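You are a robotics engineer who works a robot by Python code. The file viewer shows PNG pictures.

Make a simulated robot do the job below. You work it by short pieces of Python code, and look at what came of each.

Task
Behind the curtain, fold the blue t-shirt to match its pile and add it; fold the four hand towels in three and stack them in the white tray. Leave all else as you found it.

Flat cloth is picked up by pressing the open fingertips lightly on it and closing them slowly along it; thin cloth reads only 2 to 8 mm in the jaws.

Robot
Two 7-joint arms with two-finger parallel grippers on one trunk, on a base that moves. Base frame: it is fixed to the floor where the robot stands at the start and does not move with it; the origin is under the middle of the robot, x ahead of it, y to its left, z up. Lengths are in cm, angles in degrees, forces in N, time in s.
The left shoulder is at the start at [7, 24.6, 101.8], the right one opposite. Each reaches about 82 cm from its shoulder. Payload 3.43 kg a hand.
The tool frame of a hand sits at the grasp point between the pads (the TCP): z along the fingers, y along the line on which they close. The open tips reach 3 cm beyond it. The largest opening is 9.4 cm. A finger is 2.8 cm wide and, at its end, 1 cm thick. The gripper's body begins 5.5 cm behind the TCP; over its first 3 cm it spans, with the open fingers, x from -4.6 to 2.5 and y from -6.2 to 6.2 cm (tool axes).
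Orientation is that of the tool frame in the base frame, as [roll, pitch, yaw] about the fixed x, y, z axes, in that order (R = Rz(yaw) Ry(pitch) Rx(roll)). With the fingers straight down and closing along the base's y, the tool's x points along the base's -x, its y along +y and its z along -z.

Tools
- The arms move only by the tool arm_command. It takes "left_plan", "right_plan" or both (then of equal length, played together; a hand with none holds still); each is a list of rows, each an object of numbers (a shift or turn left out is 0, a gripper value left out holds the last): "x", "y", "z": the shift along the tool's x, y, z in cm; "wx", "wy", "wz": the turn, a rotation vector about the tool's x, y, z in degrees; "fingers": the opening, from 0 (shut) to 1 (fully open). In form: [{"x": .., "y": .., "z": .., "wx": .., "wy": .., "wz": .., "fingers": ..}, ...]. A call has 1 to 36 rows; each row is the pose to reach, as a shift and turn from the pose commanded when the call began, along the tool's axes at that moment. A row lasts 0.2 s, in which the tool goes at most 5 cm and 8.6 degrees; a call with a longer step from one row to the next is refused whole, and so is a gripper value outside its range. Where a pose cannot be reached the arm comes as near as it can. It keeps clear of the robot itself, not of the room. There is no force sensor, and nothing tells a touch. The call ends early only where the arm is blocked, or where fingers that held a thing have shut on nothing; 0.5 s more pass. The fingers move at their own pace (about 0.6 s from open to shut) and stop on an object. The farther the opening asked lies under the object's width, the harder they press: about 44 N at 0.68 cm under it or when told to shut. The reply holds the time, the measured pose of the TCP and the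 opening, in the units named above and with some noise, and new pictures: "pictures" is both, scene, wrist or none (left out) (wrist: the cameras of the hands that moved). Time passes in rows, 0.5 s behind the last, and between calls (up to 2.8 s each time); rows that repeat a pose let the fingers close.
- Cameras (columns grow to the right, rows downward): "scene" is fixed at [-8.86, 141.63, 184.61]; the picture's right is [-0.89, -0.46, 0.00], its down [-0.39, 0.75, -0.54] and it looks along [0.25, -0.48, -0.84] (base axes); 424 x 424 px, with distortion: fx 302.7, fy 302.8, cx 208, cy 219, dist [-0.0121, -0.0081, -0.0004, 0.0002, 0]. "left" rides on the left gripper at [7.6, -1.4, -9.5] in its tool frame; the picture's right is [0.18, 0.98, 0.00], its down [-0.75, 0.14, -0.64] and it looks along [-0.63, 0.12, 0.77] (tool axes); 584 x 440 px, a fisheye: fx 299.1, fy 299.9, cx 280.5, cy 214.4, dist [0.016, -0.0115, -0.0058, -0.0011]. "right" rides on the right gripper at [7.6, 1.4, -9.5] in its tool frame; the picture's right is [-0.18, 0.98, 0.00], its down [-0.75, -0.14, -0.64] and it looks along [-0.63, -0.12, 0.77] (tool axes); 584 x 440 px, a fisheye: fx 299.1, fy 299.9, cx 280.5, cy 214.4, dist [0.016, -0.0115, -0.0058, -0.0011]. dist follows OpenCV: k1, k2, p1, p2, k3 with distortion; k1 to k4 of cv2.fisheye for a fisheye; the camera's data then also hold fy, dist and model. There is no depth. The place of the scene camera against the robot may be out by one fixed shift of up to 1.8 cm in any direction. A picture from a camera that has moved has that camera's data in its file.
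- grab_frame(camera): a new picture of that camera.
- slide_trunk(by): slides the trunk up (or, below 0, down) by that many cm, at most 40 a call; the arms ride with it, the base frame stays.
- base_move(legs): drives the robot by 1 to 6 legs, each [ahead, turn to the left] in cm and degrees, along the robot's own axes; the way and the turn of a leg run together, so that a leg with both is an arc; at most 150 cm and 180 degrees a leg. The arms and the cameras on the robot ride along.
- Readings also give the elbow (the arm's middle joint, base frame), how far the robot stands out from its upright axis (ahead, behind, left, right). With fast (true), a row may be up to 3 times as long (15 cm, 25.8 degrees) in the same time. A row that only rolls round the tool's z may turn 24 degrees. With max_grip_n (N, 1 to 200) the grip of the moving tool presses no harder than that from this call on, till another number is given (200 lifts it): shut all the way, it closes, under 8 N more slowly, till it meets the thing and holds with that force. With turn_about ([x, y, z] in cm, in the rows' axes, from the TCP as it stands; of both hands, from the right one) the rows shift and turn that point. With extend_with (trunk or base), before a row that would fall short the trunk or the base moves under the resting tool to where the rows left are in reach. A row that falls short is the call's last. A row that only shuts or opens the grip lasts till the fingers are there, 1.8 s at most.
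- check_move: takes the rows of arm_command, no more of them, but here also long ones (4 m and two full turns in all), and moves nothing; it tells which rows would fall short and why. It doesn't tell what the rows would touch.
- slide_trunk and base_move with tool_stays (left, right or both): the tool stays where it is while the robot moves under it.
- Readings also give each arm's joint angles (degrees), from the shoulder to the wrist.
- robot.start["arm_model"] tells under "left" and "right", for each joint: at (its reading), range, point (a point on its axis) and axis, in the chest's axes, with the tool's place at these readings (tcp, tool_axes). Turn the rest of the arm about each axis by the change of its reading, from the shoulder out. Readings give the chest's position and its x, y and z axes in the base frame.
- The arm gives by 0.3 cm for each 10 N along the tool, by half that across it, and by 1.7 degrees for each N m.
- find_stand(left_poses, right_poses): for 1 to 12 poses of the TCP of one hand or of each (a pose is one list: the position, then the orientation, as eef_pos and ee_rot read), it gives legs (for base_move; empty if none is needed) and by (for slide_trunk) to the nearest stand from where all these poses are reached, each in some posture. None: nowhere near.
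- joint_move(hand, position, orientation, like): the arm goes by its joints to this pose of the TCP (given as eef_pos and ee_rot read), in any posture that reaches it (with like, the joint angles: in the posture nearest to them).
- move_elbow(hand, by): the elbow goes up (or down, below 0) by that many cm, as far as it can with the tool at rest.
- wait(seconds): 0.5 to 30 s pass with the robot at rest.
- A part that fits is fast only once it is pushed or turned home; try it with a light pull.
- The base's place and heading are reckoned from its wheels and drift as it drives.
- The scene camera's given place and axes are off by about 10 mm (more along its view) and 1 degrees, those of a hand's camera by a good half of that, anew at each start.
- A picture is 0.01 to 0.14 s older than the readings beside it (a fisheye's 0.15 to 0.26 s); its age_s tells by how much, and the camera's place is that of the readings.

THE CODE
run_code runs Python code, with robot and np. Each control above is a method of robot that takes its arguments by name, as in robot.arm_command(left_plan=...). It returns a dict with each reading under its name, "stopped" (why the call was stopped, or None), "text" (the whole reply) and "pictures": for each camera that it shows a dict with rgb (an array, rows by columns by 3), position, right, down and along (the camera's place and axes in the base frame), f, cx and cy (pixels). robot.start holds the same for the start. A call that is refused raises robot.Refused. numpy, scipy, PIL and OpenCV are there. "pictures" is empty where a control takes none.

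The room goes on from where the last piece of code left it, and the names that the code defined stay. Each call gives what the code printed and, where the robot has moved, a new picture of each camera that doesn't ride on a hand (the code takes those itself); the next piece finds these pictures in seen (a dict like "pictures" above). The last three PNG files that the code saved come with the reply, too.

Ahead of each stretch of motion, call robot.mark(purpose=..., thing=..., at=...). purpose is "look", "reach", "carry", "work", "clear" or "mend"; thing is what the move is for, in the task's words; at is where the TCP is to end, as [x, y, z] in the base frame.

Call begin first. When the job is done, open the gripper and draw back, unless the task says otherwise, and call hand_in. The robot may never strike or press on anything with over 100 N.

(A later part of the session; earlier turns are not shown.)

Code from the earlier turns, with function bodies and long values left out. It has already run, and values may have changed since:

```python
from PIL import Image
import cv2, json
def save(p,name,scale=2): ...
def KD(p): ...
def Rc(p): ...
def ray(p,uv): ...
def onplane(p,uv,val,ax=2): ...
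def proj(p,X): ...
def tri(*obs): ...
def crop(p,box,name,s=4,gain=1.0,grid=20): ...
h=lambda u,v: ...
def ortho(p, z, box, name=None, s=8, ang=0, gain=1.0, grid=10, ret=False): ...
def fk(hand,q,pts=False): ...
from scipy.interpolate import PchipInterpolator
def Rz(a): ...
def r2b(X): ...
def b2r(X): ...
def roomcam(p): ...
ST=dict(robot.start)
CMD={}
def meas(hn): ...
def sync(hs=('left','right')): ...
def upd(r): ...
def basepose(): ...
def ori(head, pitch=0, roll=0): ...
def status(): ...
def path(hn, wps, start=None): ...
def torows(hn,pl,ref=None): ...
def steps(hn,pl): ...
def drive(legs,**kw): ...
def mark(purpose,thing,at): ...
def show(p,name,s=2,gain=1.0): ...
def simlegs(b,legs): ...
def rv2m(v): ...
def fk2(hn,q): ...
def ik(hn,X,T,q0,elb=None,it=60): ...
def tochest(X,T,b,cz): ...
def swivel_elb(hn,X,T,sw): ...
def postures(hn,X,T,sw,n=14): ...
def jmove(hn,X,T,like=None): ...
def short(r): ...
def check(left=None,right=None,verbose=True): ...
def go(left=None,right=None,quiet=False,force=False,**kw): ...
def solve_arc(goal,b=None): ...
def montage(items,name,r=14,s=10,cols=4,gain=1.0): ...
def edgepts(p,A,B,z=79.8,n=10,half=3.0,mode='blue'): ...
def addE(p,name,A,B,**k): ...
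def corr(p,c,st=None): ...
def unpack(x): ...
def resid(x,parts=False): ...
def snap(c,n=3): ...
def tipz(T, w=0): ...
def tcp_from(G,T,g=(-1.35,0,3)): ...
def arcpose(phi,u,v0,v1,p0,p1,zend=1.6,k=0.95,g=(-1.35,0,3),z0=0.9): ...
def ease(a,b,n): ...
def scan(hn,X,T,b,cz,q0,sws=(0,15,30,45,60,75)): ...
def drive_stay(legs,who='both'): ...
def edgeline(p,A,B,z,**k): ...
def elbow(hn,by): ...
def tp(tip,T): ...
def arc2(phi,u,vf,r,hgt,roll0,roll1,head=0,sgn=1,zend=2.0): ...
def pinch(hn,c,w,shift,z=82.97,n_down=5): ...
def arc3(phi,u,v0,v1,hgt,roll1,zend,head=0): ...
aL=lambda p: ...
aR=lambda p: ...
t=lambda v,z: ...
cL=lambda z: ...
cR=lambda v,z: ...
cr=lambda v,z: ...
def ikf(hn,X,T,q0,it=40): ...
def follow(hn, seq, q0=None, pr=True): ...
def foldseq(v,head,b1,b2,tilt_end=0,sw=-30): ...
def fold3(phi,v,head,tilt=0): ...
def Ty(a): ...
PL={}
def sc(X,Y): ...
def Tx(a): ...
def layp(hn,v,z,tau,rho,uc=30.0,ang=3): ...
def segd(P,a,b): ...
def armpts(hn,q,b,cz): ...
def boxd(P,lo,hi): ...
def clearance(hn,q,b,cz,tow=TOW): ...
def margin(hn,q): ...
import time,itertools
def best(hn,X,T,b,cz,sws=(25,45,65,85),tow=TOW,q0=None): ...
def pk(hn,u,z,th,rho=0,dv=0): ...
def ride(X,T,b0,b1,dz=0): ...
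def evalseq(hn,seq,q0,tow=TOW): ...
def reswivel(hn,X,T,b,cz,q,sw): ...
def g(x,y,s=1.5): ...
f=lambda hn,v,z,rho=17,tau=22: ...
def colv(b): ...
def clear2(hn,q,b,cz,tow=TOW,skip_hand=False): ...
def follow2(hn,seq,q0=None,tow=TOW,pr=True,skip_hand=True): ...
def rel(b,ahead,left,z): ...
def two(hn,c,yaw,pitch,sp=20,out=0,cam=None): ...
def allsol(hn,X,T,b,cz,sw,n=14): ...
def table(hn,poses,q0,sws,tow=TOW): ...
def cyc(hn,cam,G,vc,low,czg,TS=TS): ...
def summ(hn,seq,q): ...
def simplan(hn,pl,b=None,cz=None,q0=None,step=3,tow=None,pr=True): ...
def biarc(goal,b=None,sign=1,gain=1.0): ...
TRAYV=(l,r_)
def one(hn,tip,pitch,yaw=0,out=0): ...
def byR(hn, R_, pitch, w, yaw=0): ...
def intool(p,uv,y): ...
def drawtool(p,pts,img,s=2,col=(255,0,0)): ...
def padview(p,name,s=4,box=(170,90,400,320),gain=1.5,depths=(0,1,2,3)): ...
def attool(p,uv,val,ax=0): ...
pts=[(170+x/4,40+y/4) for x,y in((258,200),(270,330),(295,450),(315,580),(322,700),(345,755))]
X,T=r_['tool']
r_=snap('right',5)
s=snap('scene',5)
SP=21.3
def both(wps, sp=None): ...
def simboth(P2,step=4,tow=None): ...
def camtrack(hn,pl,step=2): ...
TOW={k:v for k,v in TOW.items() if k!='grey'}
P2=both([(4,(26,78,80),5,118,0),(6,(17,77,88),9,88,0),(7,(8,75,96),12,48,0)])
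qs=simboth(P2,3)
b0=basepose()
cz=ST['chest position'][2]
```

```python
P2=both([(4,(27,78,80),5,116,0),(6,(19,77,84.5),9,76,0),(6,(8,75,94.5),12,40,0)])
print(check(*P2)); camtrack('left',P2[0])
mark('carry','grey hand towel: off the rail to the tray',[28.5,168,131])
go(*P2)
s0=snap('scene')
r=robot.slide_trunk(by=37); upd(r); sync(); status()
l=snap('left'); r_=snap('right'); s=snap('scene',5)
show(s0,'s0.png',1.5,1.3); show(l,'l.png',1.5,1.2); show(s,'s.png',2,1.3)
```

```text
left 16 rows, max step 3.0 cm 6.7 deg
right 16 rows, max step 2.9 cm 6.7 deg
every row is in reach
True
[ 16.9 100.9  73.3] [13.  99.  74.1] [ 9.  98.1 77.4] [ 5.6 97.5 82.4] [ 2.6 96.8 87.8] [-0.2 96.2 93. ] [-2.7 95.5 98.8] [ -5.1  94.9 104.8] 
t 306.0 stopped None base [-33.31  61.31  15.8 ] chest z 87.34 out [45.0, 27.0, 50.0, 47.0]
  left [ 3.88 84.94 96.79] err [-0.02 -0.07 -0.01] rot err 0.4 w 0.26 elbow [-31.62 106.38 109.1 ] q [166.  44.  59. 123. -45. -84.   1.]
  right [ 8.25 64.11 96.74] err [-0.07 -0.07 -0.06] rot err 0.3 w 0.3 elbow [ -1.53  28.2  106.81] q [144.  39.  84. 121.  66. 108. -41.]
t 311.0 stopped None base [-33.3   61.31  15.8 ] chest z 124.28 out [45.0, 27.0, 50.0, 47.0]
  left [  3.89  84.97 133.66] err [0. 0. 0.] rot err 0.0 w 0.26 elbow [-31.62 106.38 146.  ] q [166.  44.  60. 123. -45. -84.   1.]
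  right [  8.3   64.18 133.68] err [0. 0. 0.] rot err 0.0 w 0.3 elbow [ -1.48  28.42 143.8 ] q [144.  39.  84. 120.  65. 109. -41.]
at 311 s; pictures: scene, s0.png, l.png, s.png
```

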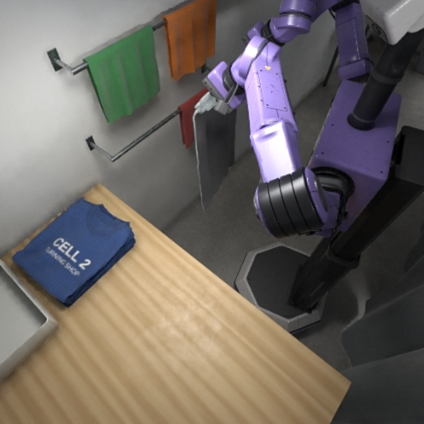

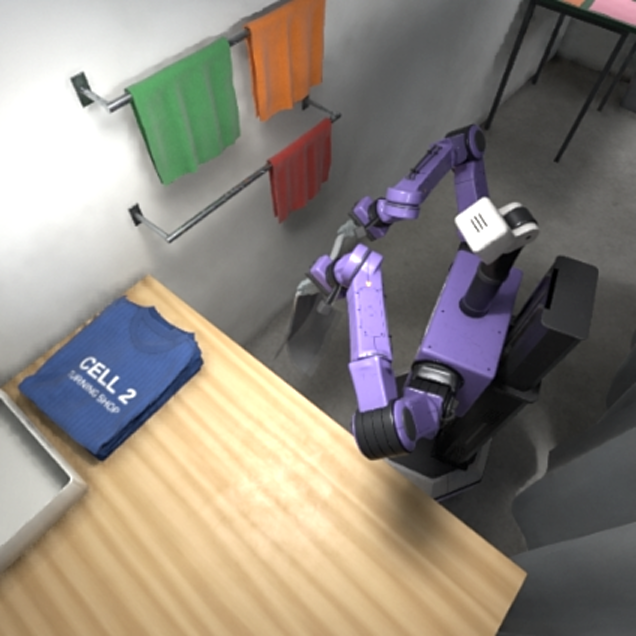

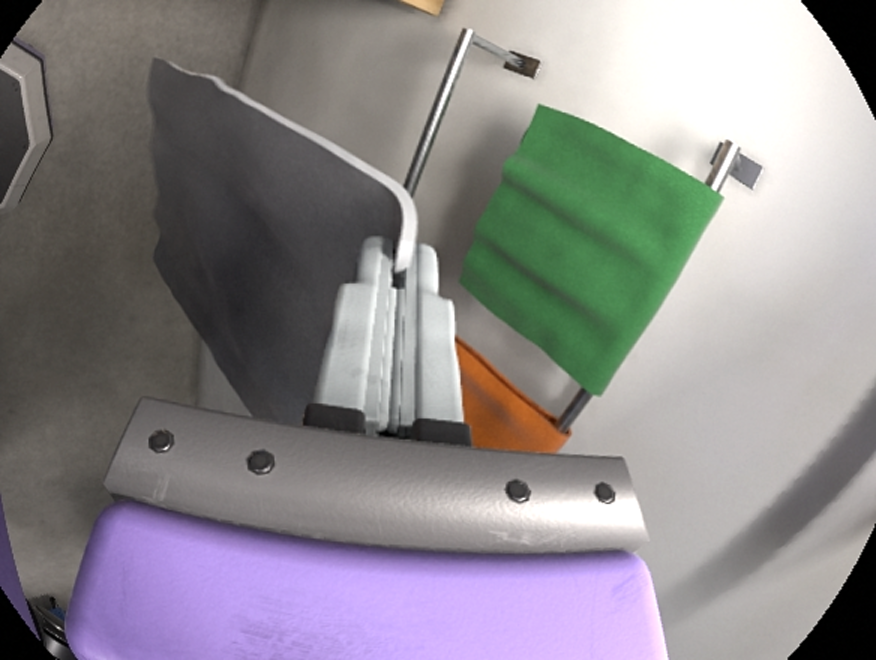

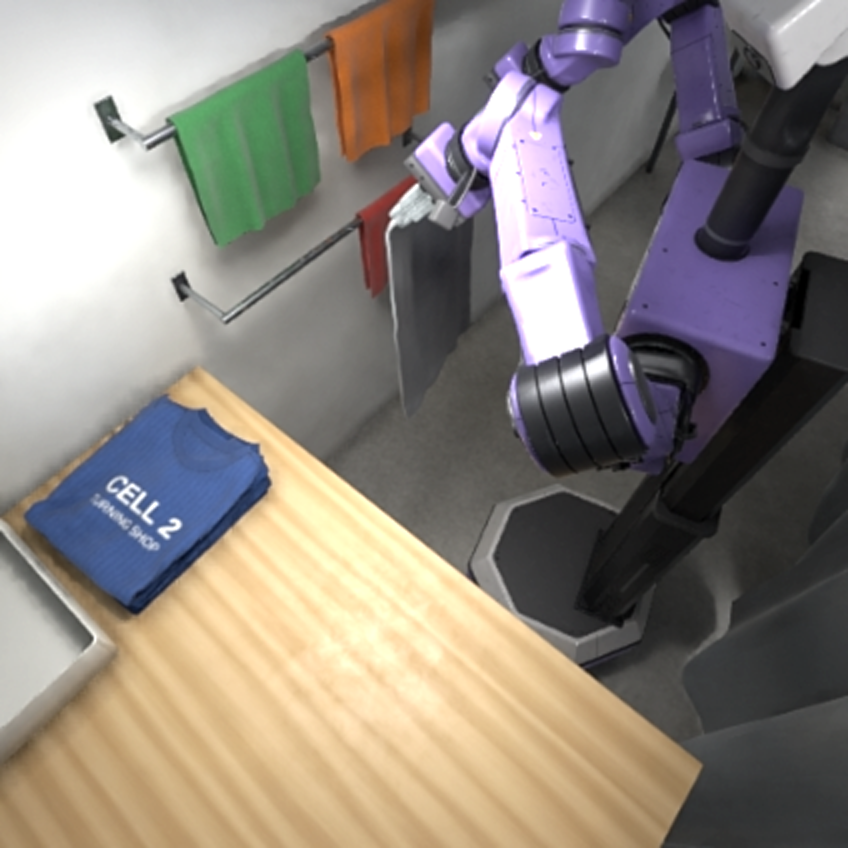

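```python
tips=lambda hn: CMD[hn][0]+3*CMD[hn][1][:,2]
print(tips('left'),tips('right'))
print(tri((l,g(155,60)),(s,h(407,416))),tri((l,g(156,258)),(s,h(470,325))))
show(r_,'r.png',1.5,1.3); show(TRAYV[0],'a.png',1.5,1.2); show(TRAYV[1],'b.png',1.5,1.2)
b0=basepose(); cz=ST['chest position'][2]
TS=(-3,100.5,70); print(colv(TS))
legs=biarc(TS); print(np.round(legs,1)); sl=simlegs(b0,legs); print(max(colv(b) for b in sl))
for hn in('left','right'):
    D=two(hn,rel(b0,60,6,137),b0[2]+4,65,SP)
    q=follow2(hn,[(*D,b0,cz)])[-1][0]
    if hn=='right': q=reswivel(hn,*D,b0,cz,q,35)
    t=lambda *a: two(hn,*a,SP)
    follow2(hn,[(*ride(*D,b0,tuple(b)),tuple(b),cz) for b in sl[5::5]]+[(*t((28.5,169,129),90,60),TS,cz),(*t((28.5,150,112),90,15),TS,cz),(*t((28.5,171,97),90,45),TS,cz),(*t((28.5,154,84),90,15),TS,cz)],q)
```

```text
[  5.78  85.37 131.37] [ 10.18  64.58 131.38]
(array([ 5.26, 85.74, 85.7 ]), array([0.76, 0.76])) (array([ 8.77, 60.97, 88.07]), array([0.37, 0.37]))
98.28204570854123
[[25.8 45.5]
 [25.8  8.7]]
98.28204570854123
  l [ 19.  93. 137.] hd 16 q [145.  44.  66. 111. -87. -81.   8.] e 0.0 m 25 cl 32.7 curtain elb [-25. 108. 142.]
  l [ 18. 106. 137.] hd 27 q [145.  44.  66. 111. -87. -81.   8.] e 0.0 m 25 cl 33.2 green elb [-28. 111. 142.]
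  l [ 14. 117. 137.] hd 39 q [145.  44.  66. 111. -87. -81.   8.] e 0.0 m 25 cl 33.6 curtain elb [-32. 114. 142.]
  l [  8. 128. 137.] hd 50 q [145.  44.  66. 111. -87. -81.   8.] e 0.0 m 25 cl 29.3 curtain elb [-37. 115. 142.]
  l [  0. 137. 137.] hd 61 q [145.  44.  66. 111. -87. -81.   8.] e 0.0 m 25 cl 24.7 curtain elb [-41. 116. 142.]
  l [  1. 143. 137.] hd 63 q [145.  44.  66. 111. -87. -81.   8.] e 0.0 m 25 cl 26.2 curtain elb [-40. 120. 142.]
  l [  1. 149. 137.] hd 66 q [145.  44.  66. 111. -87. -81.   8.] e 0.0 m 25 cl 27.6 curtain elb [-38. 125. 142.]
  l [  2. 156. 137.] hd 68 q [145.  44.  66. 111. -87. -81.   8.] e 0.0 m 25 cl 28.8 curtain elb [-37. 130. 142.]
  l [  2. 162. 137.] hd 70 q [145.  44.  66. 111. -87. -81.   8.] e 0.0 m 25 cl 29.8 curtain elb [-36. 135. 142.]
  l [ 18. 169. 129.] hd 70 q [126.   1.  63.  63. -81. -86.  19.] e 0.0 m 24 cl 27.4 wall elb [-13. 138. 140.]
  l [ 18. 150. 112.] hd 70 q [119.   6.  70.  81. -45. -96.  29.] e 0.0 m 29 cl 27.4 wall elb [-15. 140. 137.]
  l [ 18. 171.  97.] hd 70 q [ 95.  -4.  53.  51. -93. -67.  21.] e 0.0 m 19 cl 17.0 trayL elb [-10. 141. 125.]
  l [ 18. 154.  84.] hd 70 q [ 87.  -1.  59.  63. -76. -70.  20.] e 0.0 m 22 cl 8.7 trayF elb [-11. 141. 121.]
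  r [ 26.  73. 137.] hd 16 q [133.  29.  79. 101.  43.  83. -39.] e 0.0 m 37 cl 26.4 green elb [  3.  34. 142.]
  r [ 29.  87. 137.] hd 27 q [152.  22.  57. 101.  63.  63. -27.] e 0.0 m 18 cl 22.7 green elb [  7.  44. 148.]
  r [ 28. 101. 137.] hd 39 q [152.  22.  57. 101.  63.  63. -27.] e 0.0 m 18 cl 20.3 orange elb [ 16.  54. 148.]
  r [ 25. 115. 137.] hd 50 q [152.  22.  57. 101.  63.  63. -27.] e 0.0 m 18 cl 15.1 green elb [ 22.  67. 148.]
  r [ 20. 128. 137.] hd 61 q [152.  22.  57. 101.  63.  63. -27.] e 0.0 m 18 cl 11.5 green elb [ 26.  80. 148.]
  r [ 21. 135. 137.] hd 63 q [152.  22.  57. 101.  63.  63. -27.] e 0.0 m 18 cl 9.0 green elb [ 29.  87. 148.]
  r [ 21. 142. 137.] hd 66 q [152.  22.  57. 101.  63.  63. -27.] e 0.0 m 18 cl 6.7 green elb [ 31.  94. 148.]
  r [ 22. 149. 137.] hd 68 q [152.  22.  57. 101.  63.  63. -27.] e 0.0 m 18 cl 5.5 green elb [ 34. 102. 148.]
  r [ 22. 156. 137.] hd 70 q [152.  22.  57. 101.  63.  63. -27.] e 0.0 m 18 cl 5.7 rail elb [ 36. 109. 148.]
  r [ 39. 169. 129.] hd 70 q [121.  29.  64.  64.  94.  40. -84.] e 0.0 m 39 cl 2.4 wall elb [ 42. 117. 137.]
  r [ 39. 150. 112.] hd 70 q [130.  39.  48.  87.  96.  76. -96.] e 0.0 m 40 cl -0.5 wall elb [ 45. 112. 138.]
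  r [ 39. 171.  97.] hd 70 q [ 89.  17.  63.  42.  98.  31. -92.] e 0.0 m 17 cl 6.1 wall elb [ 38. 123. 122.]
  r [ 39. 154.  84.] hd 70 q [ 92.  27.  49.  66.  94.  47. -88.] e 0.0 m 41 cl 2.1 wall elb [ 42. 120. 123.]
at 311 s; pictures: r.png, a.png, b.png
```

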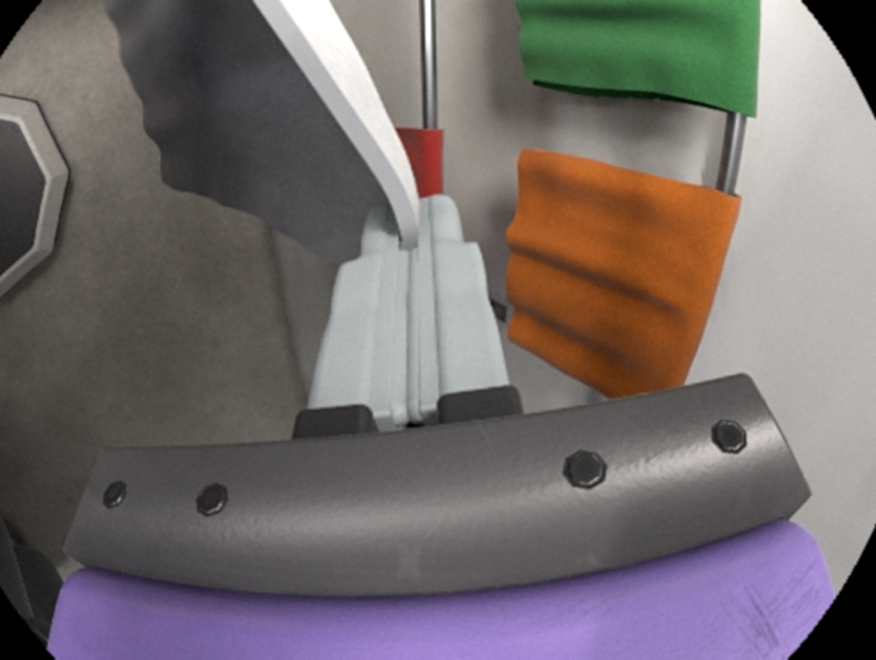

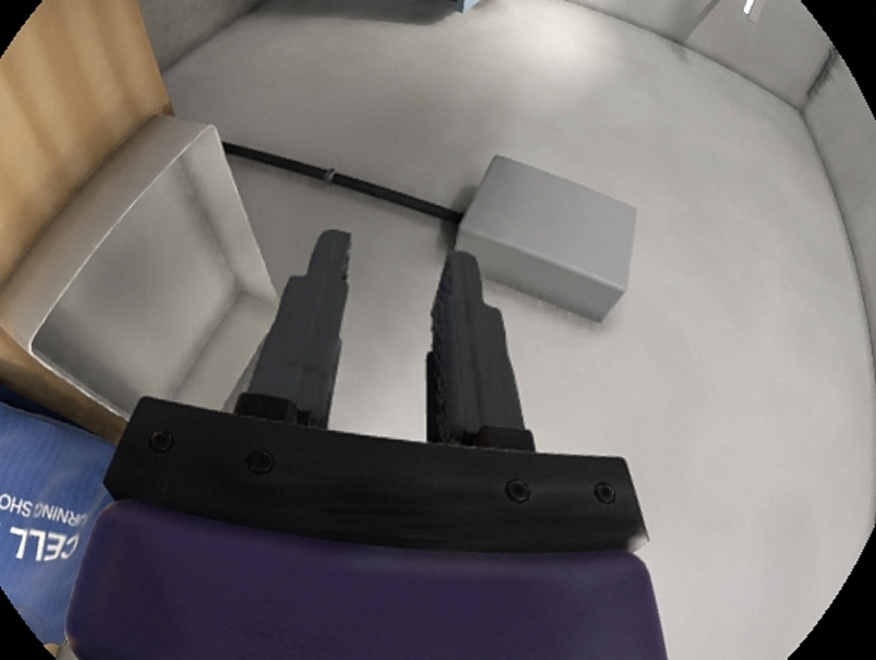

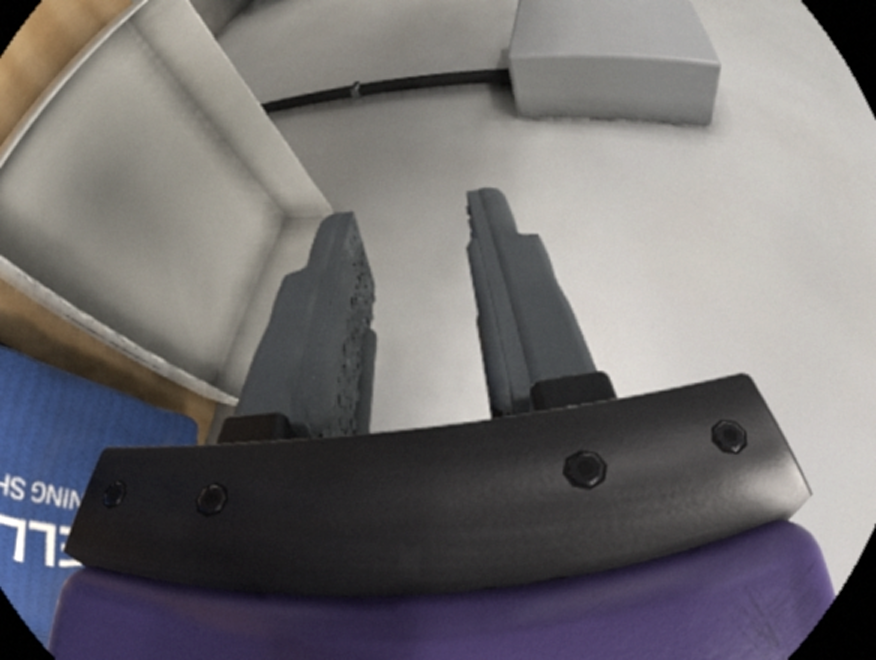

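```python
a,b=TRAYV
for k,p,q in(('box front bottom',(458,224),(510,58)),('box front top',(625,290),(720,65)),('box wall top',(603,321),(712,124)),('tray rim FR',(281,305),(333,213)),('tray floor FR',(241,291),(284,219))):
    print(k,tri((a,g(*p)),(b,g(*q))))
print(tri((l,g(156,258)),(r_,g(163,184))),tri((r_,g(163,184)),(s,h(470,325))))
print(onplane(a,[g(33,348),g(214,124)],89).round(1))
```

```text
box front bottom (array([ 39.75, 196.3 , 110.13]), array([0.42, 0.42]))
box front top (array([ 38.81, 195.2 , 137.61]), array([0.15, 0.15]))
box wall top (array([ 48.95, 195.67, 138.12]), array([0.17, 0.17]))
tray rim FR (array([ 47.29, 175.53,  88.62]), array([0.06, 0.06]))
tray floor FR (array([ 47.46, 175.  ,  80.66]), array([0.07, 0.07]))
(array([ 9.51, 59.54, 85.16]), array([0.21, 0.21])) (array([ 9.08, 59.84, 87.12]), array([0.02, 0.02]))
[[ 12.4 148.8  89. ]
 [ 12.  174.9  89. ]]
at 311 s; pictures: none, as the robot has not moved
```

```python
for TS,sw in (((-3,100.5,70),20),((-6,100.5,70),20),((-6,99.5,66),20),((-7,101,73),20),((-6,100.5,70),30)):
    print(TS,sw,colv(TS))
    for hn in('left','right'):
        D=two(hn,rel(b0,62,3,135),b0[2]+8,70,SP)
        q=follow(hn,[(*D,b0,cz)],pr=False)[-1][0]
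        if hn=='right': q=reswivel(hn,*D,b0,cz,q,sw)
        t=lambda *a: two(hn,*a,SP)
        follow2(hn,[(*ride(*D,b0,TS),TS,cz),(*t((29.3,170,127),90,62),TS,cz),(*t((29.3,150,112),90,15),TS,cz),(*t((29.3,171,97),90,55),TS,cz),(*t((29.3,154,84),90,15),TS,cz)],q)
```

```text
(-3, 100.5, 70) 20 98.28204570854123
  l [  5. 162. 135.] hd 70 q [145.  35.  62. 111. -95. -82.  23.] e 0.0 m 25 cl 33.8 curtain elb [-32. 135. 144.]
  l [ 19. 170. 127.] hd 70 q [123.  -1.  61.  62. -85. -84.  21.] e 0.0 m 22 cl 26.6 wall elb [-12. 138. 139.]
  l [ 19. 150. 112.] hd 70 q [118.   5.  71.  79. -45. -97.  29.] e 0.0 m 28 cl 26.6 wall elb [-14. 140. 137.]
  l [ 19. 171.  97.] hd 70 q [  94.   -6.   50.   53. -105.  -69.   34.] e 0.0 m 17 cl 14.4 trayF elb [ -9. 140. 124.]
  l [ 19. 154.  84.] hd 70 q [ 84.  -2.  62.  61. -77. -73.  20.] e 0.0 m 21 cl 8.7 trayF elb [-11. 141. 120.]
  r [ 26. 158. 135.] hd 70 q [153.  26.  49. 105.  55.  50. -16.] e 0.0 m 17 cl 4.5 rail elb [ 37. 108. 147.]
  r [ 40. 170. 127.] hd 70 q [121.  28.  57.  63. 100.  32. -83.] e 0.0 m 38 cl 2.8 wall elb [ 41. 117. 137.]
  r [ 40. 150. 112.] hd 70 q [133.  37.  42.  86. 102.  73. -98.] e 0.0 m 37 cl 0.3 wall elb [ 44. 112. 139.]
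  r [ 40. 171.  97.] hd 70 q [ 92.  20.  52.  51.  93.  10. -70.] e 0.0 m 26 cl 4.8 wall elb [ 39. 122. 123.]
  r [ 40. 154.  84.] hd 70 q [ 94.  25.  45.  65. 100.  45. -90.] e 0.0 m 40 cl 2.5 wall elb [ 42. 121. 124.]
(-6, 100.5, 70) 20 98.28204570854123
  l [  2. 162. 135.] hd 70 q [145.  35.  62. 111. -95. -82.  23.] e 0.0 m 25 cl 30.8 curtain elb [-35. 135. 144.]
  l [ 19. 170. 127.] hd 70 q [119.  -7.  64.  51. -86. -85.  18.] e 0.0 m 16 cl 26.6 wall elb [-12. 137. 137.]
  l [ 19. 150. 112.] hd 70 q [ 113.   -1.   76.   70.  -47. -102.   30.] e 0.0 m 22 cl 26.6 wall elb [-15. 140. 135.]
  l [ 19. 171.  97.] hd 70 q [  86.  -11.   61.   40. -111.  -72.   26.] e 0.0 m 12 cl 14.4 trayF elb [-10. 139. 121.]
  l [ 19. 154.  84.] hd 70 q [ 74.  -6.  77.  50. -87. -82.  17.] e 0.0 m 17 cl 8.7 trayF elb [-12. 139. 116.]
  r [ 23. 158. 135.] hd 70 q [153.  26.  49. 105.  55.  50. -16.] e 0.0 m 17 cl 7.0 rail elb [ 34. 108. 147.]
  r [ 40. 170. 127.] hd 70 q [118.  30.  60.  59. 105.  33. -92.] e 0.0 m 34 cl 5.1 wall elb [ 39. 117. 136.]
  r [ 40. 150. 112.] hd 70 q [ 132.   38.   42.   83.  102.   74. -103.] e 0.0 m 38 cl 2.7 wall elb [ 42. 111. 139.]
  r [ 40. 171.  97.] hd 70 q [ 87.  23.  63.  45. 104.  15. -94.] e 0.0 m 20 cl 5.3 wall elb [ 37. 122. 121.]
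  r [ 40. 154.  84.] hd 70 q [ 92.  27.  46.  60. 103.  47. -97.] e 0.0 m 35 cl 4.9 wall elb [ 39. 120. 123.]
(-6, 99.5, 66) 20 98.0860936849024
  l [  6. 160. 135.] hd 66 q [145.  35.  62. 111. -95. -82.  23.] e 0.0 m 25 cl 33.3 curtain elb [-33. 136. 144.]
  l [ 19. 170. 127.] hd 66 q [121.  -1.  60.  57. -85. -85.  20.] e 0.0 m 22 cl 26.6 wall elb [-12. 138. 138.]
  l [ 19. 150. 112.] hd 66 q [116.   5.  71.  74. -45. -99.  29.] e 0.0 m 28 cl 26.6 wall elb [-15. 140. 136.]
  l [ 19. 171.  97.] hd 66 q [  92.   -6.   50.   47. -103.  -69.   32.] e 0.0 m 17 cl 14.4 trayF elb [ -9. 140. 123.]
  l [ 19. 154.  84.] hd 66 q [ 83.  -2.  63.  55. -76. -74.  19.] e 0.0 m 21 cl 8.7 trayF elb [-11. 140. 119.]
  r [ 27. 154. 135.] hd 66 q [153.  26.  49. 105.  55.  50. -16.] e 0.0 m 17 cl 5.8 rail elb [ 35. 104. 147.]
  r [ 40. 170. 127.] hd 66 q [ 112.   19.   67.   45.  108.   37. -102.] e 0.0 m 20 cl 5.3 wall elb [ 37. 117. 134.]
  r [ 40. 150. 112.] hd 66 q [ 125.   31.   48.   74.  103.   76. -106.] e 0.0 m 45 cl 2.7 rail elb [ 40. 111. 138.]
  r [ 40. 171.  97.] hd 66 q [  78.    7.   79.   21.  114.   25. -123.] e 0.0 m -4 cl 5.3 wall elb [ 31. 122. 118.]
  r [ 40. 154.  84.] hd 66 q [  87.   18.   52.   48.  102.   52. -104.] e 0.0 m 23 cl 5.3 wall elb [ 37. 119. 121.]
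(-7, 101, 73) 20 98.18588851144915
  l [ -2. 163. 135.] hd 73 q [145.  35.  62. 111. -95. -82.  23.] e 0.0 m 25 cl 28.0 curtain elb [-38. 134. 144.]
  l [ 19. 170. 127.] hd 73 q [114. -14.  71.  41. -91. -86.  13.] e 0.0 m 9 cl 26.6 wall elb [-12. 136. 134.]
  l [ 19. 150. 112.] hd 73 q [ 104.   -6.   88.   63.  -54. -112.   33.] e 0.0 m 17 cl 26.5 wall elb [-15. 140. 131.]
  l [ 19. 171.  97.] hd 73 q [  77.  -21.   76.   22. -124.  -69.   15.] e 0.0 m -3 cl 14.4 trayF elb [ -8. 135. 118.]
  l [ 19. 154.  84.] hd 73 q [  66.  -15.   92.   39. -100.  -87.   12.] e 0.0 m 8 cl 8.7 trayF elb [-11. 136. 114.]
  r [ 19. 160. 135.] hd 73 q [153.  26.  49. 105.  55.  50. -16.] e 0.0 m 17 cl 9.0 rail elb [ 33. 111. 147.]
  r [ 40. 170. 127.] hd 73 q [122.  36.  56.  64. 104.  32. -91.] e 0.0 m 39 cl 4.8 wall elb [ 39. 117. 136.]
  r [ 40. 150. 112.] hd 73 q [ 136.   44.   38.   87.  100.   74. -103.] e 0.0 m 34 cl 2.7 wall elb [ 42. 111. 139.]
  r [ 40. 171.  97.] hd 73 q [ 90.  30.  57.  53. 101.  12. -85.] e 0.0 m 28 cl 5.3 wall elb [ 38. 122. 123.]
  r [ 40. 154.  84.] hd 73 q [ 95.  33.  44.  66. 102.  44. -95.] e 0.0 m 41 cl 4.6 wall elb [ 40. 121. 124.]
(-6, 100.5, 70) 30 98.28204570854123
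  l [  2. 162. 135.] hd 70 q [145.  35.  62. 111. -95. -82.  23.] e 0.0 m 25 cl 30.8 curtain elb [-35. 135. 144.]
  l [ 19. 170. 127.] hd 70 q [119.  -7.  64.  51. -86. -85.  18.] e 0.0 m 16 cl 26.6 wall elb [-12. 137. 137.]
  l [ 19. 150. 112.] hd 70 q [ 113.   -1.   76.   70.  -47. -102.   30.] e 0.0 m 22 cl 26.6 wall elb [-15. 140. 135.]
  l [ 19. 171.  97.] hd 70 q [  86.  -11.   61.   40. -111.  -72.   26.] e 0.0 m 12 cl 14.4 trayF elb [-10. 139. 121.]
  l [ 19. 154.  84.] hd 70 q [ 74.  -6.  77.  50. -87. -82.  17.] e 0.0 m 17 cl 8.7 trayF elb [-12. 139. 116.]
  r [ 23. 158. 135.] hd 70 q [152.  26.  49. 105.  55.  50. -17.] e 0.0 m 18 cl 6.9 rail elb [ 35. 108. 147.]
  r [ 40. 170. 127.] hd 70 q [118.  30.  60.  59. 104.  33. -92.] e 0.0 m 34 cl 5.1 wall elb [ 39. 117. 136.]
  r [ 40. 150. 112.] hd 70 q [ 132.   38.   42.   83.  101.   74. -103.] e 0.0 m 38 cl 2.6 wall elb [ 42. 111. 139.]
  r [ 40. 171.  97.] hd 70 q [ 86.  23.  63.  45. 104.  15. -93.] e 0.0 m 20 cl 5.3 wall elb [ 37. 122. 121.]
  r [ 40. 154.  84.] hd 70 q [ 92.  27.  46.  60. 103.  47. -97.] e 0.0 m 35 cl 4.9 wall elb [ 39. 120. 123.]
at 311 s; pictures: none, as the robot has not moved
```

```python
pts=[g(*p) for p in((402,262),(407,235),(408,212),(402,192),(388,178),(360,160),(330,143),(270,111),(215,82),(185,70),(157,60))]
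X,T=l['tool']
for x in (1.9,2.3):
    A=X+attool(l,pts,x)@T.T-tips('left'); A=A@Rz(12); print(x); print(A[:,[0,2]].round(2).tolist())
crop(l,(220,90,320,200),'c.png',s=8,gain=1.2)
```

```text
1.9
[[-1.16, 1.43], [-0.02, 0.25], [1.05, -1.02], [1.89, -2.44], [2.17, -3.72], [2.15, -5.75], [1.98, -8.07], [1.51, -14.07], [0.98, -23.17], [0.18, -29.46], [-0.93, -37.17]]
2.3
[[-1.6, 1.88], [-0.53, 0.77], [0.48, -0.43], [1.28, -1.77], [1.54, -2.98], [1.51, -4.88], [1.36, -7.07], [0.91, -12.73], [0.41, -21.3], [-0.34, -27.23], [-1.38, -34.5]]
at 311 s; pictures: c.png
```

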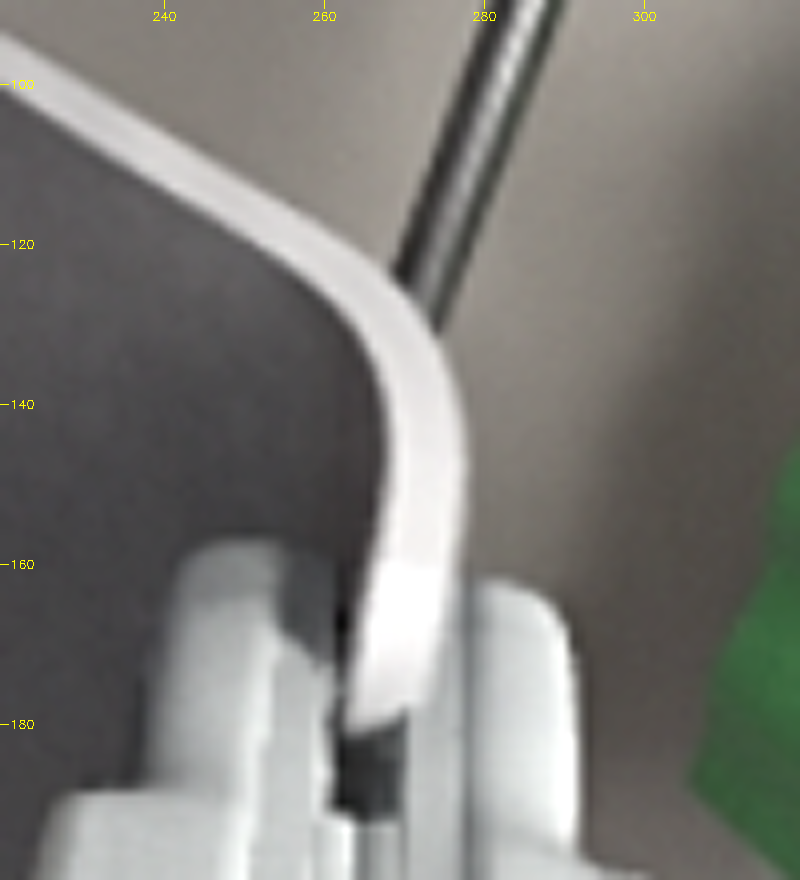

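```python
def simfold(wps,n=15,L=47.,c=2.2,mu=.6,th=.45,depth=1.3,zf=80.6,dt=4e-4,snaps=True,release=True):
    # wps: (rows, v, z, pitch) for the finger tips
    ds=L/n; ts=np.cumsum([0]+[w[0]*.2 for w in wps[1:]]); A=np.array([w[1:] for w in wps],float); fi=PchipInterpolator(ts,A)
    N=int((ts[-1]+(1.0 if release else .3))/dt); tt=np.minimum(np.arange(N)*dt,ts[-1]); H=fi(tt); a=np.radians(H[:,2]); D=np.c_[np.sin(a),-np.cos(a)]
    P0=H[:,:2]-depth*D; P1=P0+ds*D
    P=np.r_[[P0[0]],P1[0]+np.arange(n)[:,None]*[0,-ds]]; V=np.zeros_like(P); k=(0.8/dt)**2/4; kb=981*c**3/ds**4; kc=(0.25/dt)**2/4
    I,J=np.meshgrid(np.arange(n+1),np.arange(n),indexing='ij'); far=((I-J)*ds>4+ds)|((J-I)*ds>4)|(I-J>2)|(J-I>1); out=[]; nxt=0
    for s in range(N):
        E=P[1:]-P[:-1]; l_=np.hypot(E[:,0],E[:,1]); U=E/l_[:,None]; F=np.zeros_like(P); F[:,1]-=981
        f=(k*(l_-ds)+150*((V[1:]-V[:-1])*U).sum(1))[:,None]*U; F[:-1]+=f; F[1:]-=f
        ang=np.arctan2(U[:-1,0]*U[1:,1]-U[:-1,1]*U[1:,0],(U[:-1]*U[1:]).sum(1)); Nn=np.c_[-U[:,1],U[:,0]]; m=(kb*ds*ang)[:,None]
        F[:-2]-=m*Nn[:-1]; F[1:-1]+=m*(Nn[:-1]+Nn[1:]); F[2:]-=m*Nn[1:]
        F-=6*V
        pen=np.maximum(zf+th/2-P[:,1],0); fn=np.maximum(kc*pen-200*V[:,1]*(pen>0),0); F[:,1]+=fn; F[:,0]-=np.clip(V[:,0]*.5/dt,-mu*fn,mu*fn)
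        if s%25==0:
            R_=P[:,None]-P[None,:-1]; t=np.clip((R_*U).sum(2),0,l_); d=R_-t[...,None]*U; pi_,pj=np.nonzero(far&(np.hypot(d[...,0],d[...,1])<1.2))
        if len(pi_):
            R_=P[pi_]-P[pj]; t=np.clip((R_*U[pj]).sum(1),0,l_[pj]); d=R_-t[:,None]*U[pj]; dd=np.hypot(d[:,0],d[:,1])+1e-9; nn=d/dd[:,None]; w=(t/l_[pj])[:,None]
            dv=V[pi_]-(1-w)*V[pj]-w*V[pj+1]; fn=np.maximum(kc*(th-dd)-100*(dv*nn).sum(1),0)*(dd<th); tg=np.c_[-nn[:,1],nn[:,0]]
            f=fn[:,None]*nn-np.clip((dv*tg).sum(1)*.1/dt,-mu*fn,mu*fn)[:,None]*tg
            np.add.at(F,pi_,f); np.add.at(F,pj,-(1-w)*f); np.add.at(F,pj+1,-w*f)
        V+=F*dt
        if s*dt<ts[-1]+.3: V[0]=(P0[s]-P[0])/dt; V[1]=(P1[s]-P[1])/dt
        P+=V*dt
        if nxt<len(ts) and s*dt>=ts[nxt]: out.append(P.copy()); nxt+=1
    out.append(P.copy()); return out
def drawsim(outs,name):
    ims=[]
    for out in outs:
        a=np.full((420,300,3),255,np.uint8); f=lambda p:(int((p[0]-144)*8),int(410-(p[1]-80)*8))
        for v in(149,175): cv2.line(a,f((v,80)),f((v,89)),(0,0,0),1)
        for i,P in enumerate(out):
            col=(200,0,0) if i==len(out)-1 else tuple(int(x) for x in(150,150+60*(i%2),210-60*(i%2)))
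            for p,q in zip(P[:-1],P[1:]): cv2.line(a,f(p),f(q),col,2 if i==len(out)-1 else 1,cv2.LINE_AA)
        ims.append(a)
    Image.fromarray(np.hstack(ims)).save(name)
def layers(P):
    x=P[:,0]; n=len(x)-1; i1=n//2+np.argmin(x[n//2:]); i2=np.argmax(x[:n//2+1]); return 'end %.1f  crease1 %.1f  crease2 %.1f  held end %.1f  top %.1f'%(x[-1],x[i1],x[i2],x[0],P[:,1].max())
WP=[(0,170,128,60),(3,168.5,125.8,57),(4,163,122.5,50),(6,151,112.5,18),(3,155,110.5,25),(8,171,98,52),(3,168,96,48),(8,155.5,84.5,18),(2,154.8,83.5,15)]
t0=time.time(); outs=[]
for n,c in((15,1.5),(15,2.5),(24,1.5),(24,2.5)):
    o=simfold(WP,n=n,c=c); outs.append(o); print(n,c,layers(o[-1]))
drawsim(outs,'sim.png'); print(time.time()-t0)
```

```text
15 1.5 end 170.8  crease1 155.1  crease2 167.6  held end 152.0  top 84.1
15 2.5 end 171.0  crease1 155.3  crease2 167.8  held end 151.8  top 84.2
24 1.5 end 170.8  crease1 153.1  crease2 166.8  held end 152.8  top 83.1
24 2.5 end 170.8  crease1 155.1  crease2 168.7  held end 153.1  top 83.2
7.389934062957764
at 311 s; pictures: sim.png
```

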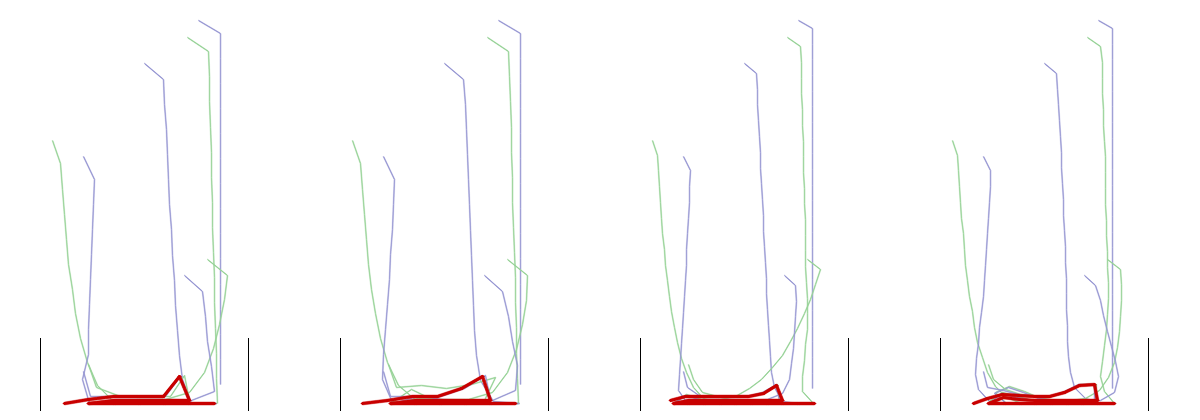

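```python
def zig(v0=169,v1=151,z1=112.8,v2=172,z2=96.5,ve=156.3,dz=0):
    return [(0,v0,128+dz,60),(3,v0-1.5,125.8+dz,57),(4,v0-7,122.5+dz,50),(6,v1,z1+dz,18),(3,v1+4,z1-2+dz,25),(8,v2,z2+dz,52),(3,v2-3,z2-1.5+dz,48),(8,ve+.7,85.3+dz,24),(2,ve,84.3+dz,22)]
for kw in (dict(),dict(z2=97.3,v2=173),dict(v0=168.3,z1=113.3)):
    print(kw); outs=[]
    for n,c,mu in((15,1.5,.6),(15,2.5,.4),(14,2,.8),(19,2,.6),(24,1.5,.6)):
        o=simfold(zig(**kw),n=n,c=c,mu=mu); outs.append(o); print('  ',n,c,layers(o[-1]))
drawsim(outs,'sim.png')
```

```text
{}
   15 1.5 end 169.8  crease1 154.1  crease2 169.7  held end 154.1  top 81.7
   15 2.5 end 169.8  crease1 154.1  crease2 169.8  held end 154.3  top 82.0
   14 2 end 170.3  crease1 153.5  crease2 166.9  held end 153.5  top 84.3
   19 2 end 170.3  crease1 153.0  crease2 167.8  held end 153.3  top 82.3
   24 1.5 end 169.8  crease1 154.1  crease2 169.8  held end 154.2  top 81.7
{'z2': 97.3, 'v2': 173}
   15 1.5 end 169.8  crease1 154.1  crease2 169.8  held end 154.2  top 81.7
   15 2.5 end 169.9  crease1 154.2  crease2 169.8  held end 154.3  top 82.0
   14 2 end 170.0  crease1 156.6  crease2 170.0  held end 153.5  top 84.4
   19 2 end 170.0  crease1 155.2  crease2 170.0  held end 153.4  top 82.7
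   24 1.5 end 169.7  crease1 154.0  crease2 169.6  held end 154.1  top 81.7
{'v0': 168.3, 'z1': 113.3}
   15 1.5 end 169.4  crease1 153.7  crease2 169.4  held end 153.8  top 81.7
   15 2.5 end 169.7  crease1 154.0  crease2 169.7  held end 154.1  top 82.0
   14 2 end 169.8  crease1 153.0  crease2 166.4  held end 153.2  top 84.4
   19 2 end 169.2  crease1 154.3  crease2 169.1  held end 153.8  top 83.5
   24 1.5 end 169.0  crease1 153.3  crease2 168.9  held end 153.4  top 81.8
at 311 s; pictures: sim.png
```

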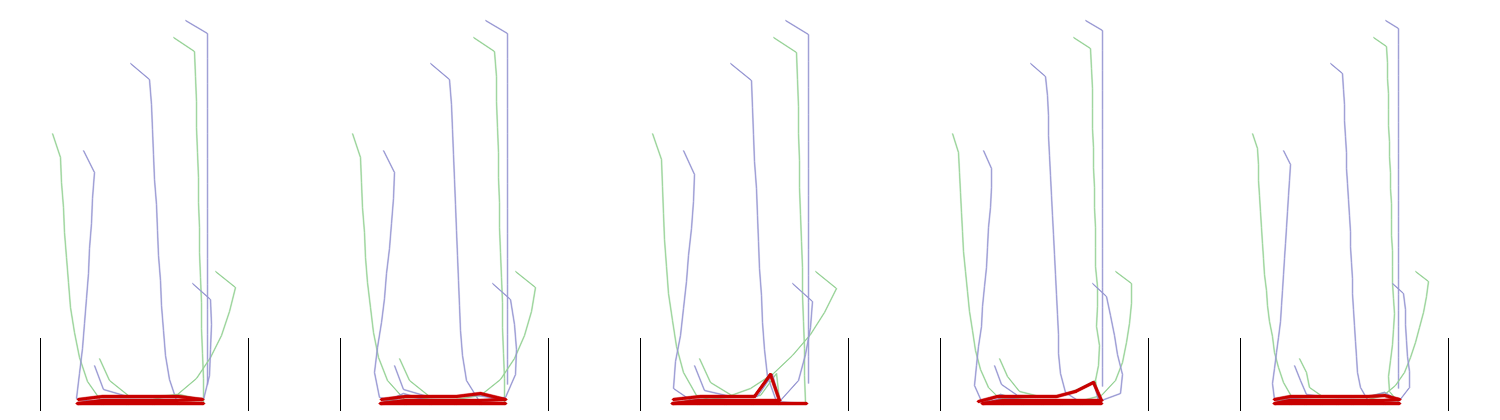

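```python
b0=basepose()
P2=both([(9,rel(b0,61,4,137.5),b0[2]+8,72,0)])
go(*P2)
q=np.array(ST['right_joint angles']); Xc,Tc=tochest(*CMD['right'][:2],b0,ST['chest position'][2])
print([ (sw,round(swivel_elb('right',Xc,Tc,sw)[2]+ST['chest position'][2],1)) for sw in(10,20,30,40)])
elbow('right',float(swivel_elb('right',Xc,Tc,28)[2]+ST['chest position'][2]-ST['right_elbow'][2]))
TS=(-5.5,100.4,70); legs=biarc(TS); print(np.round(legs,1)); sl=simlegs(b0,legs); print(max(colv(b) for b in sl))
for hn in('left','right'):
    follow2(hn,[(*ride(*CMD[hn][:2],b0,tuple(b)),tuple(b),cz) for b in sl[5::5]])
```

```text
t 316.6 stopped None base [-33.31  61.31  15.8 ] chest z 124.34 out [63.0, 27.0, 47.0, 46.0]
  left [ 17.33  90.41 138.45] err [-0.07  0.05  0.02] rot err 0.5 w 0.26 elbow [-24.04 105.6  144.8 ] q [149.  37.  61. 112. -93. -82.  21.]
  right [ 25.88  70.84 138.53] err [-0.12 -0.03  0.1 ] rot err 0.1 w 0.3 elbow [  2.99  30.81 140.1 ] q [130.  36.  79. 105.  37.  74. -36.]
[(10, np.float64(152.6)), (20, np.float64(151.7)), (30, np.float64(150.2)), (40, np.float64(148.2))]
t 318.2 stopped None base [-33.3   61.31  15.8 ] chest z 124.35 out [63.0, 27.0, 47.0, 40.0]
  left [ 17.44  90.39 138.44] err [0.04 0.02 0.01] rot err 0.2 w 0.26 elbow [-24.04 105.6  144.7 ] q [149.  37.  61. 112. -94. -82.  21.]
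  right [ 26.02  70.84 138.47] err [ 0.03 -0.04  0.04] rot err 0.1 w 0.3 elbow [ -7.5   35.22 150.3 ] q [162.  19.  42. 105.  63.  42. -10.]
[[25.1 50. ]
 [25.1  4.2]]
98.18204570854121
  l [ 18. 105. 138.] hd 28 q [149.  37.  61. 113. -94. -82.  21.] e 0.0 m 21 cl 32.2 green elb [-28. 109. 145.]
  l [ 13. 117. 138.] hd 41 q [149.  37.  61. 113. -94. -82.  21.] e 0.0 m 21 cl 32.8 curtain elb [-33. 111. 145.]
  l [  6. 128. 138.] hd 53 q [149.  37.  61. 113. -94. -82.  21.] e 0.0 m 21 cl 28.3 curtain elb [-38. 113. 145.]
  l [ -4. 137. 138.] hd 66 q [149.  37.  61. 113. -94. -82.  21.] e 0.0 m 21 cl 23.1 curtain elb [-43. 113. 145.]
  l [ -2. 143. 138.] hd 67 q [149.  37.  61. 113. -94. -82.  21.] e 0.0 m 21 cl 25.0 curtain elb [-41. 118. 145.]
  l [ -1. 149. 138.] hd 68 q [149.  37.  61. 113. -94. -82.  21.] e 0.0 m 21 cl 26.7 curtain elb [-39. 123. 145.]
  l [  0. 155. 137.] hd 69 q [149.  37.  61. 113. -94. -82.  21.] e 0.0 m 21 cl 28.4 curtain elb [-38. 128. 145.]
  l [  1. 161. 138.] hd 70 q [149.  37.  61. 113. -94. -82.  21.] e 0.0 m 21 cl 30.0 curtain elb [-36. 134. 145.]
  r [ 31.  88. 138.] hd 28 q [152.  27.  53. 105.  54.  54. -19.] e 0.0 m 18 cl 20.2 green elb [  8.  42. 147.]
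  r [ 29. 103. 138.] hd 41 q [152.  27.  54. 105.  53.  54. -19.] e 0.0 m 18 cl 18.6 orange elb [ 17.  54. 147.]
  r [ 24. 118. 138.] hd 53 q [152.  27.  54. 105.  53.  54. -19.] e 0.0 m 18 cl 13.6 green elb [ 23.  67. 147.]
  r [ 17. 132. 138.] hd 66 q [152.  27.  54. 105.  53.  54. -19.] e 0.0 m 18 cl 10.9 green elb [ 26.  82. 147.]
  r [ 18. 138. 138.] hd 67 q [152.  27.  54. 105.  53.  54. -19.] e 0.0 m 18 cl 8.9 green elb [ 29.  88. 147.]
  r [ 20. 144. 138.] hd 68 q [152.  27.  54. 105.  53.  54. -19.] e 0.0 m 18 cl 7.0 green elb [ 31.  95. 147.]
  r [ 21. 150. 137.] hd 69 q [152.  27.  54. 105.  53.  54. -19.] e 0.0 m 18 cl 6.3 green elb [ 33. 101. 147.]
  r [ 22. 157. 138.] hd 70 q [152.  27.  54. 105.  53.  54. -19.] e 0.0 m 18 cl 6.3 rail elb [ 35. 108. 147.]
at 318 s; pictures: scene
```

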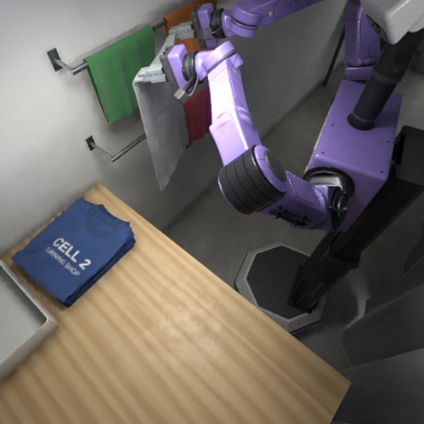

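```python
drive([[25.1,50.5],[25.1,4.2]])
l=snap('left'); r_=snap('right'); s=snap('scene',5)
show(l,'l.png',1.5,1.1); show(r_,'r.png',1.5,1.1)
```

```text
t 325.9 stopped None base [ -5.96 100.67  70.4 ] chest z 124.35 out [63.0, 27.0, 47.0, 40.0]
  left [ -0.16 158.43 138.5 ] err [0. 0. 0.] rot err 0.0 w 0.26 elbow [-36.51 133.58 144.9 ] q [149.  37.  61. 112. -93. -82.  22.]
  right [ 20.75 154.07 138.54] err [0. 0. 0.] rot err 0.0 w 0.3 elbow [ 30.37 106.24 150.3 ] q [162.  19.  42. 105.  62.  42. -10.]
at 326 s; pictures: scene, l.png, r.png
```

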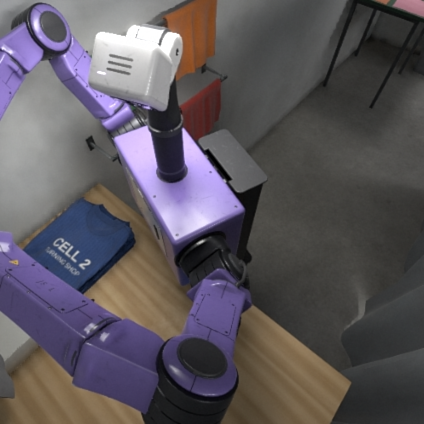

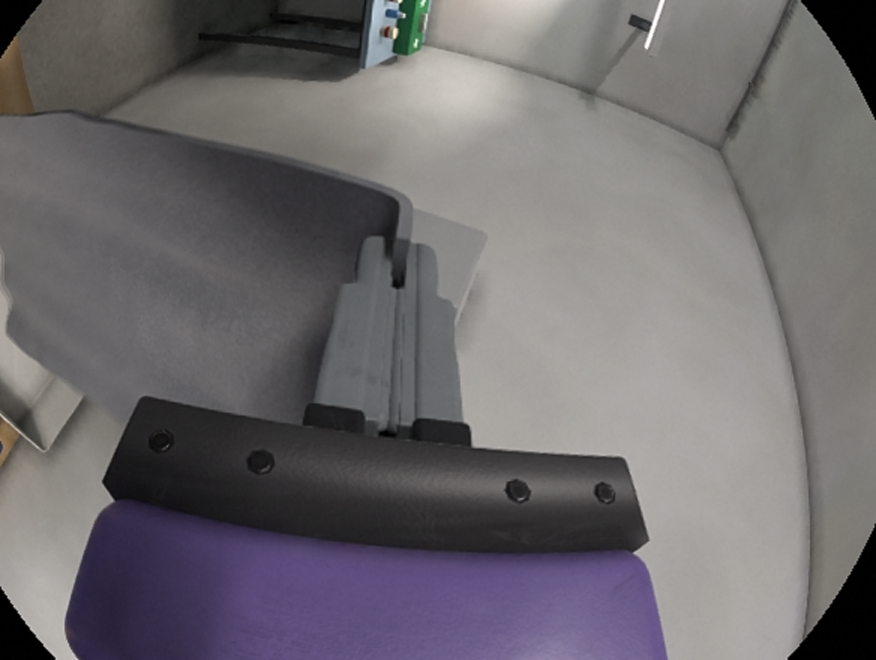

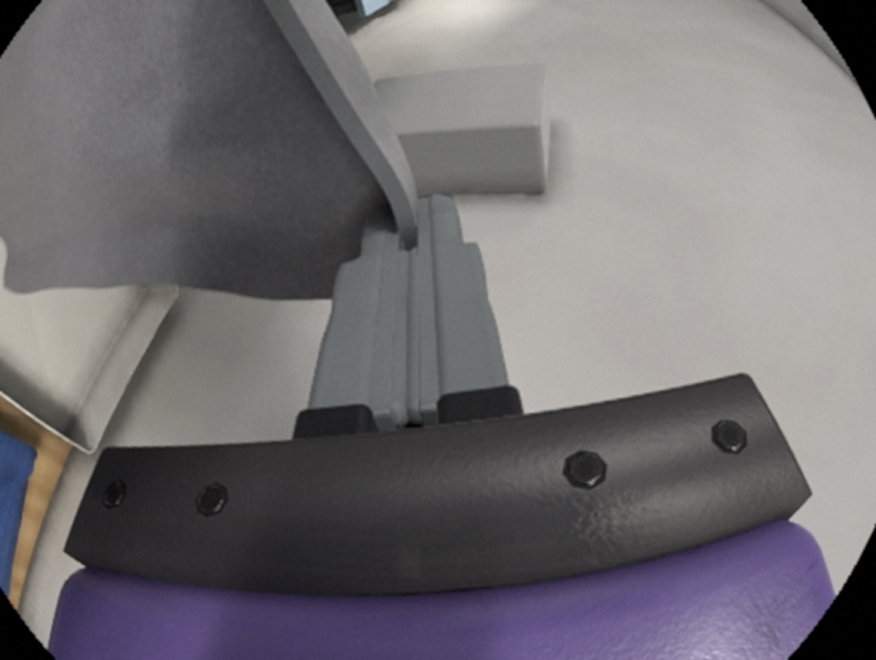

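```python
print('rim NR',tri((l,g(45,451)),(r_,g(91,452))),onplane(r_,[g(91,452),g(178,291)],88.9).round(1),onplane(l,[g(45,451)],88.9).round(1))
UC=29.5
def zigplan(wps,uc=None,w=0): return both([(n,(uc or UC,v,z),90,p,w) for n,v,z,p in wps])
P2=both([(7,(27,165.5,137),88,60,0),(6,(UC,168.7,128.3),90,55,0),(2,(UC,168.7,128),90,55,0)])
print(check(*P2)); qs=simboth(P2)
b0=basepose()
for hn in('left','right'):
    follow2(hn,[(*two(hn,(UC,v,z),90,p,SP),b0,cz) for v,z,p in((161.7,122.5,45),(151,112.8,15),(155,110.8,22),(172.5,96.9,55),(169.5,95.4,48),(156.3,84.3,22))],qs[hn])
```

```text
rim NR (array([ 46.72, 149.24,  89.28]), array([0.04, 0.04])) [[ 47.  149.3  88.9]
 [ 46.9 175.4  88.9]] [[ 47.1 149.2  88.9]]
left 15 rows, max step 3.4 cm 2.2 deg
right 15 rows, max step 3.7 cm 2.2 deg
every row is in reach
True
  l [ 12. 164. 137.] hd 70 q [139.  10.  64.  81. -80. -86.  19.] e 0.0 m 31 cl 35.4 wall elb [-23. 135. 145.]
  l [ 17. 166. 136.] hd 70 q [130.  -5.  66.  52. -72. -90.  10.] e 0.0 m 18 cl 28.7 wall elb [-14. 135. 142.]
  l [ 19. 169. 129.] hd 70 q [120.  -9.  69.  46. -78. -90.  11.] e 0.0 m 14 cl 26.5 wall elb [-12. 137. 137.]
  l [ 19. 169. 128.] hd 70 q [117.  -8.  73.  45. -82. -92.  12.] e 0.0 m 15 cl 26.4 wall elb [-12. 137. 136.]
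  r [ 33. 162. 137.] hd 70 q [146.  32.  46.  85.  87.  37. -56.] e 0.0 m 24 cl 5.3 rail elb [ 38. 110. 145.]
  r [ 38. 166. 136.] hd 70 q [133.  30.  56.  63. 106.  46. -92.] e 0.0 m 37 cl 6.1 wall elb [ 38. 114. 141.]
  r [ 40. 169. 129.] hd 70 q [123.  28.  57.  56. 109.  44. -99.] e 0.0 m 31 cl 5.2 wall elb [ 38. 117. 138.]
  r [ 40. 169. 128.] hd 70 q [ 122.   28.   57.   56.  109.   45. -100.] e 0.0 m 31 cl 5.1 wall elb [ 38. 117. 137.]
  l [ 19. 162. 122.] hd 70 q [ 117.   -3.   75.   62.  -72. -100.   25.] e 0.0 m 20 cl 26.4 wall elb [-14. 138. 137.]
  l [ 19. 151. 113.] hd 70 q [ 110.   -1.   80.   67.  -49. -106.   30.] e 0.0 m 22 cl 26.4 wall elb [-14. 140. 134.]
  l [ 19. 155. 111.] hd 70 q [ 107.   -1.   78.   65.  -59. -101.   27.] e 0.0 m 22 cl 26.4 wall elb [-14. 140. 132.]
  l [ 19. 172.  97.] hd 70 q [  82.  -14.   66.   30. -116.  -68.   19.] e 0.0 m 5 cl 14.6 trayL elb [ -9. 138. 119.]
  l [ 19. 170.  95.] hd 70 q [  80.  -10.   76.   39. -116.  -76.   19.] e 0.0 m 13 cl 14.8 trayF elb [-10. 139. 119.]
  l [ 19. 156.  84.] hd 70 q [  70.   -7.   85.   48. -102.  -84.   19.] e 0.0 m 16 cl 8.2 trayF elb [-12. 138. 114.]
  r [ 40. 162. 122.] hd 70 q [130.  37.  50.  75. 104.  49. -94.] e 0.0 m 40 cl 3.1 wall elb [ 41. 113. 138.]
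  r [ 40. 151. 113.] hd 70 q [ 133.   36.   40.   80.  105.   75. -105.] e 0.0 m 37 cl 3.3 wall elb [ 41. 112. 139.]
  r [ 40. 155. 111.] hd 70 q [ 127.   36.   43.   77.  105.   64. -101.] e 0.0 m 43 cl 3.2 wall elb [ 41. 114. 137.]
  r [ 40. 172.  97.] hd 70 q [  84.   20.   67.   38.  111.   18. -105.] e 0.0 m 13 cl 5.1 wall elb [ 36. 123. 120.]
  r [ 40. 170.  95.] hd 70 q [ 89.  23.  59.  47. 107.  22. -96.] e 0.0 m 22 cl 5.1 wall elb [ 37. 122. 122.]
  r [ 40. 156.  84.] hd 70 q [ 92.  28.  46.  62. 104.  37. -93.] e 0.0 m 37 cl 4.6 wall elb [ 40. 120. 123.]
at 329 s; pictures: scene
```

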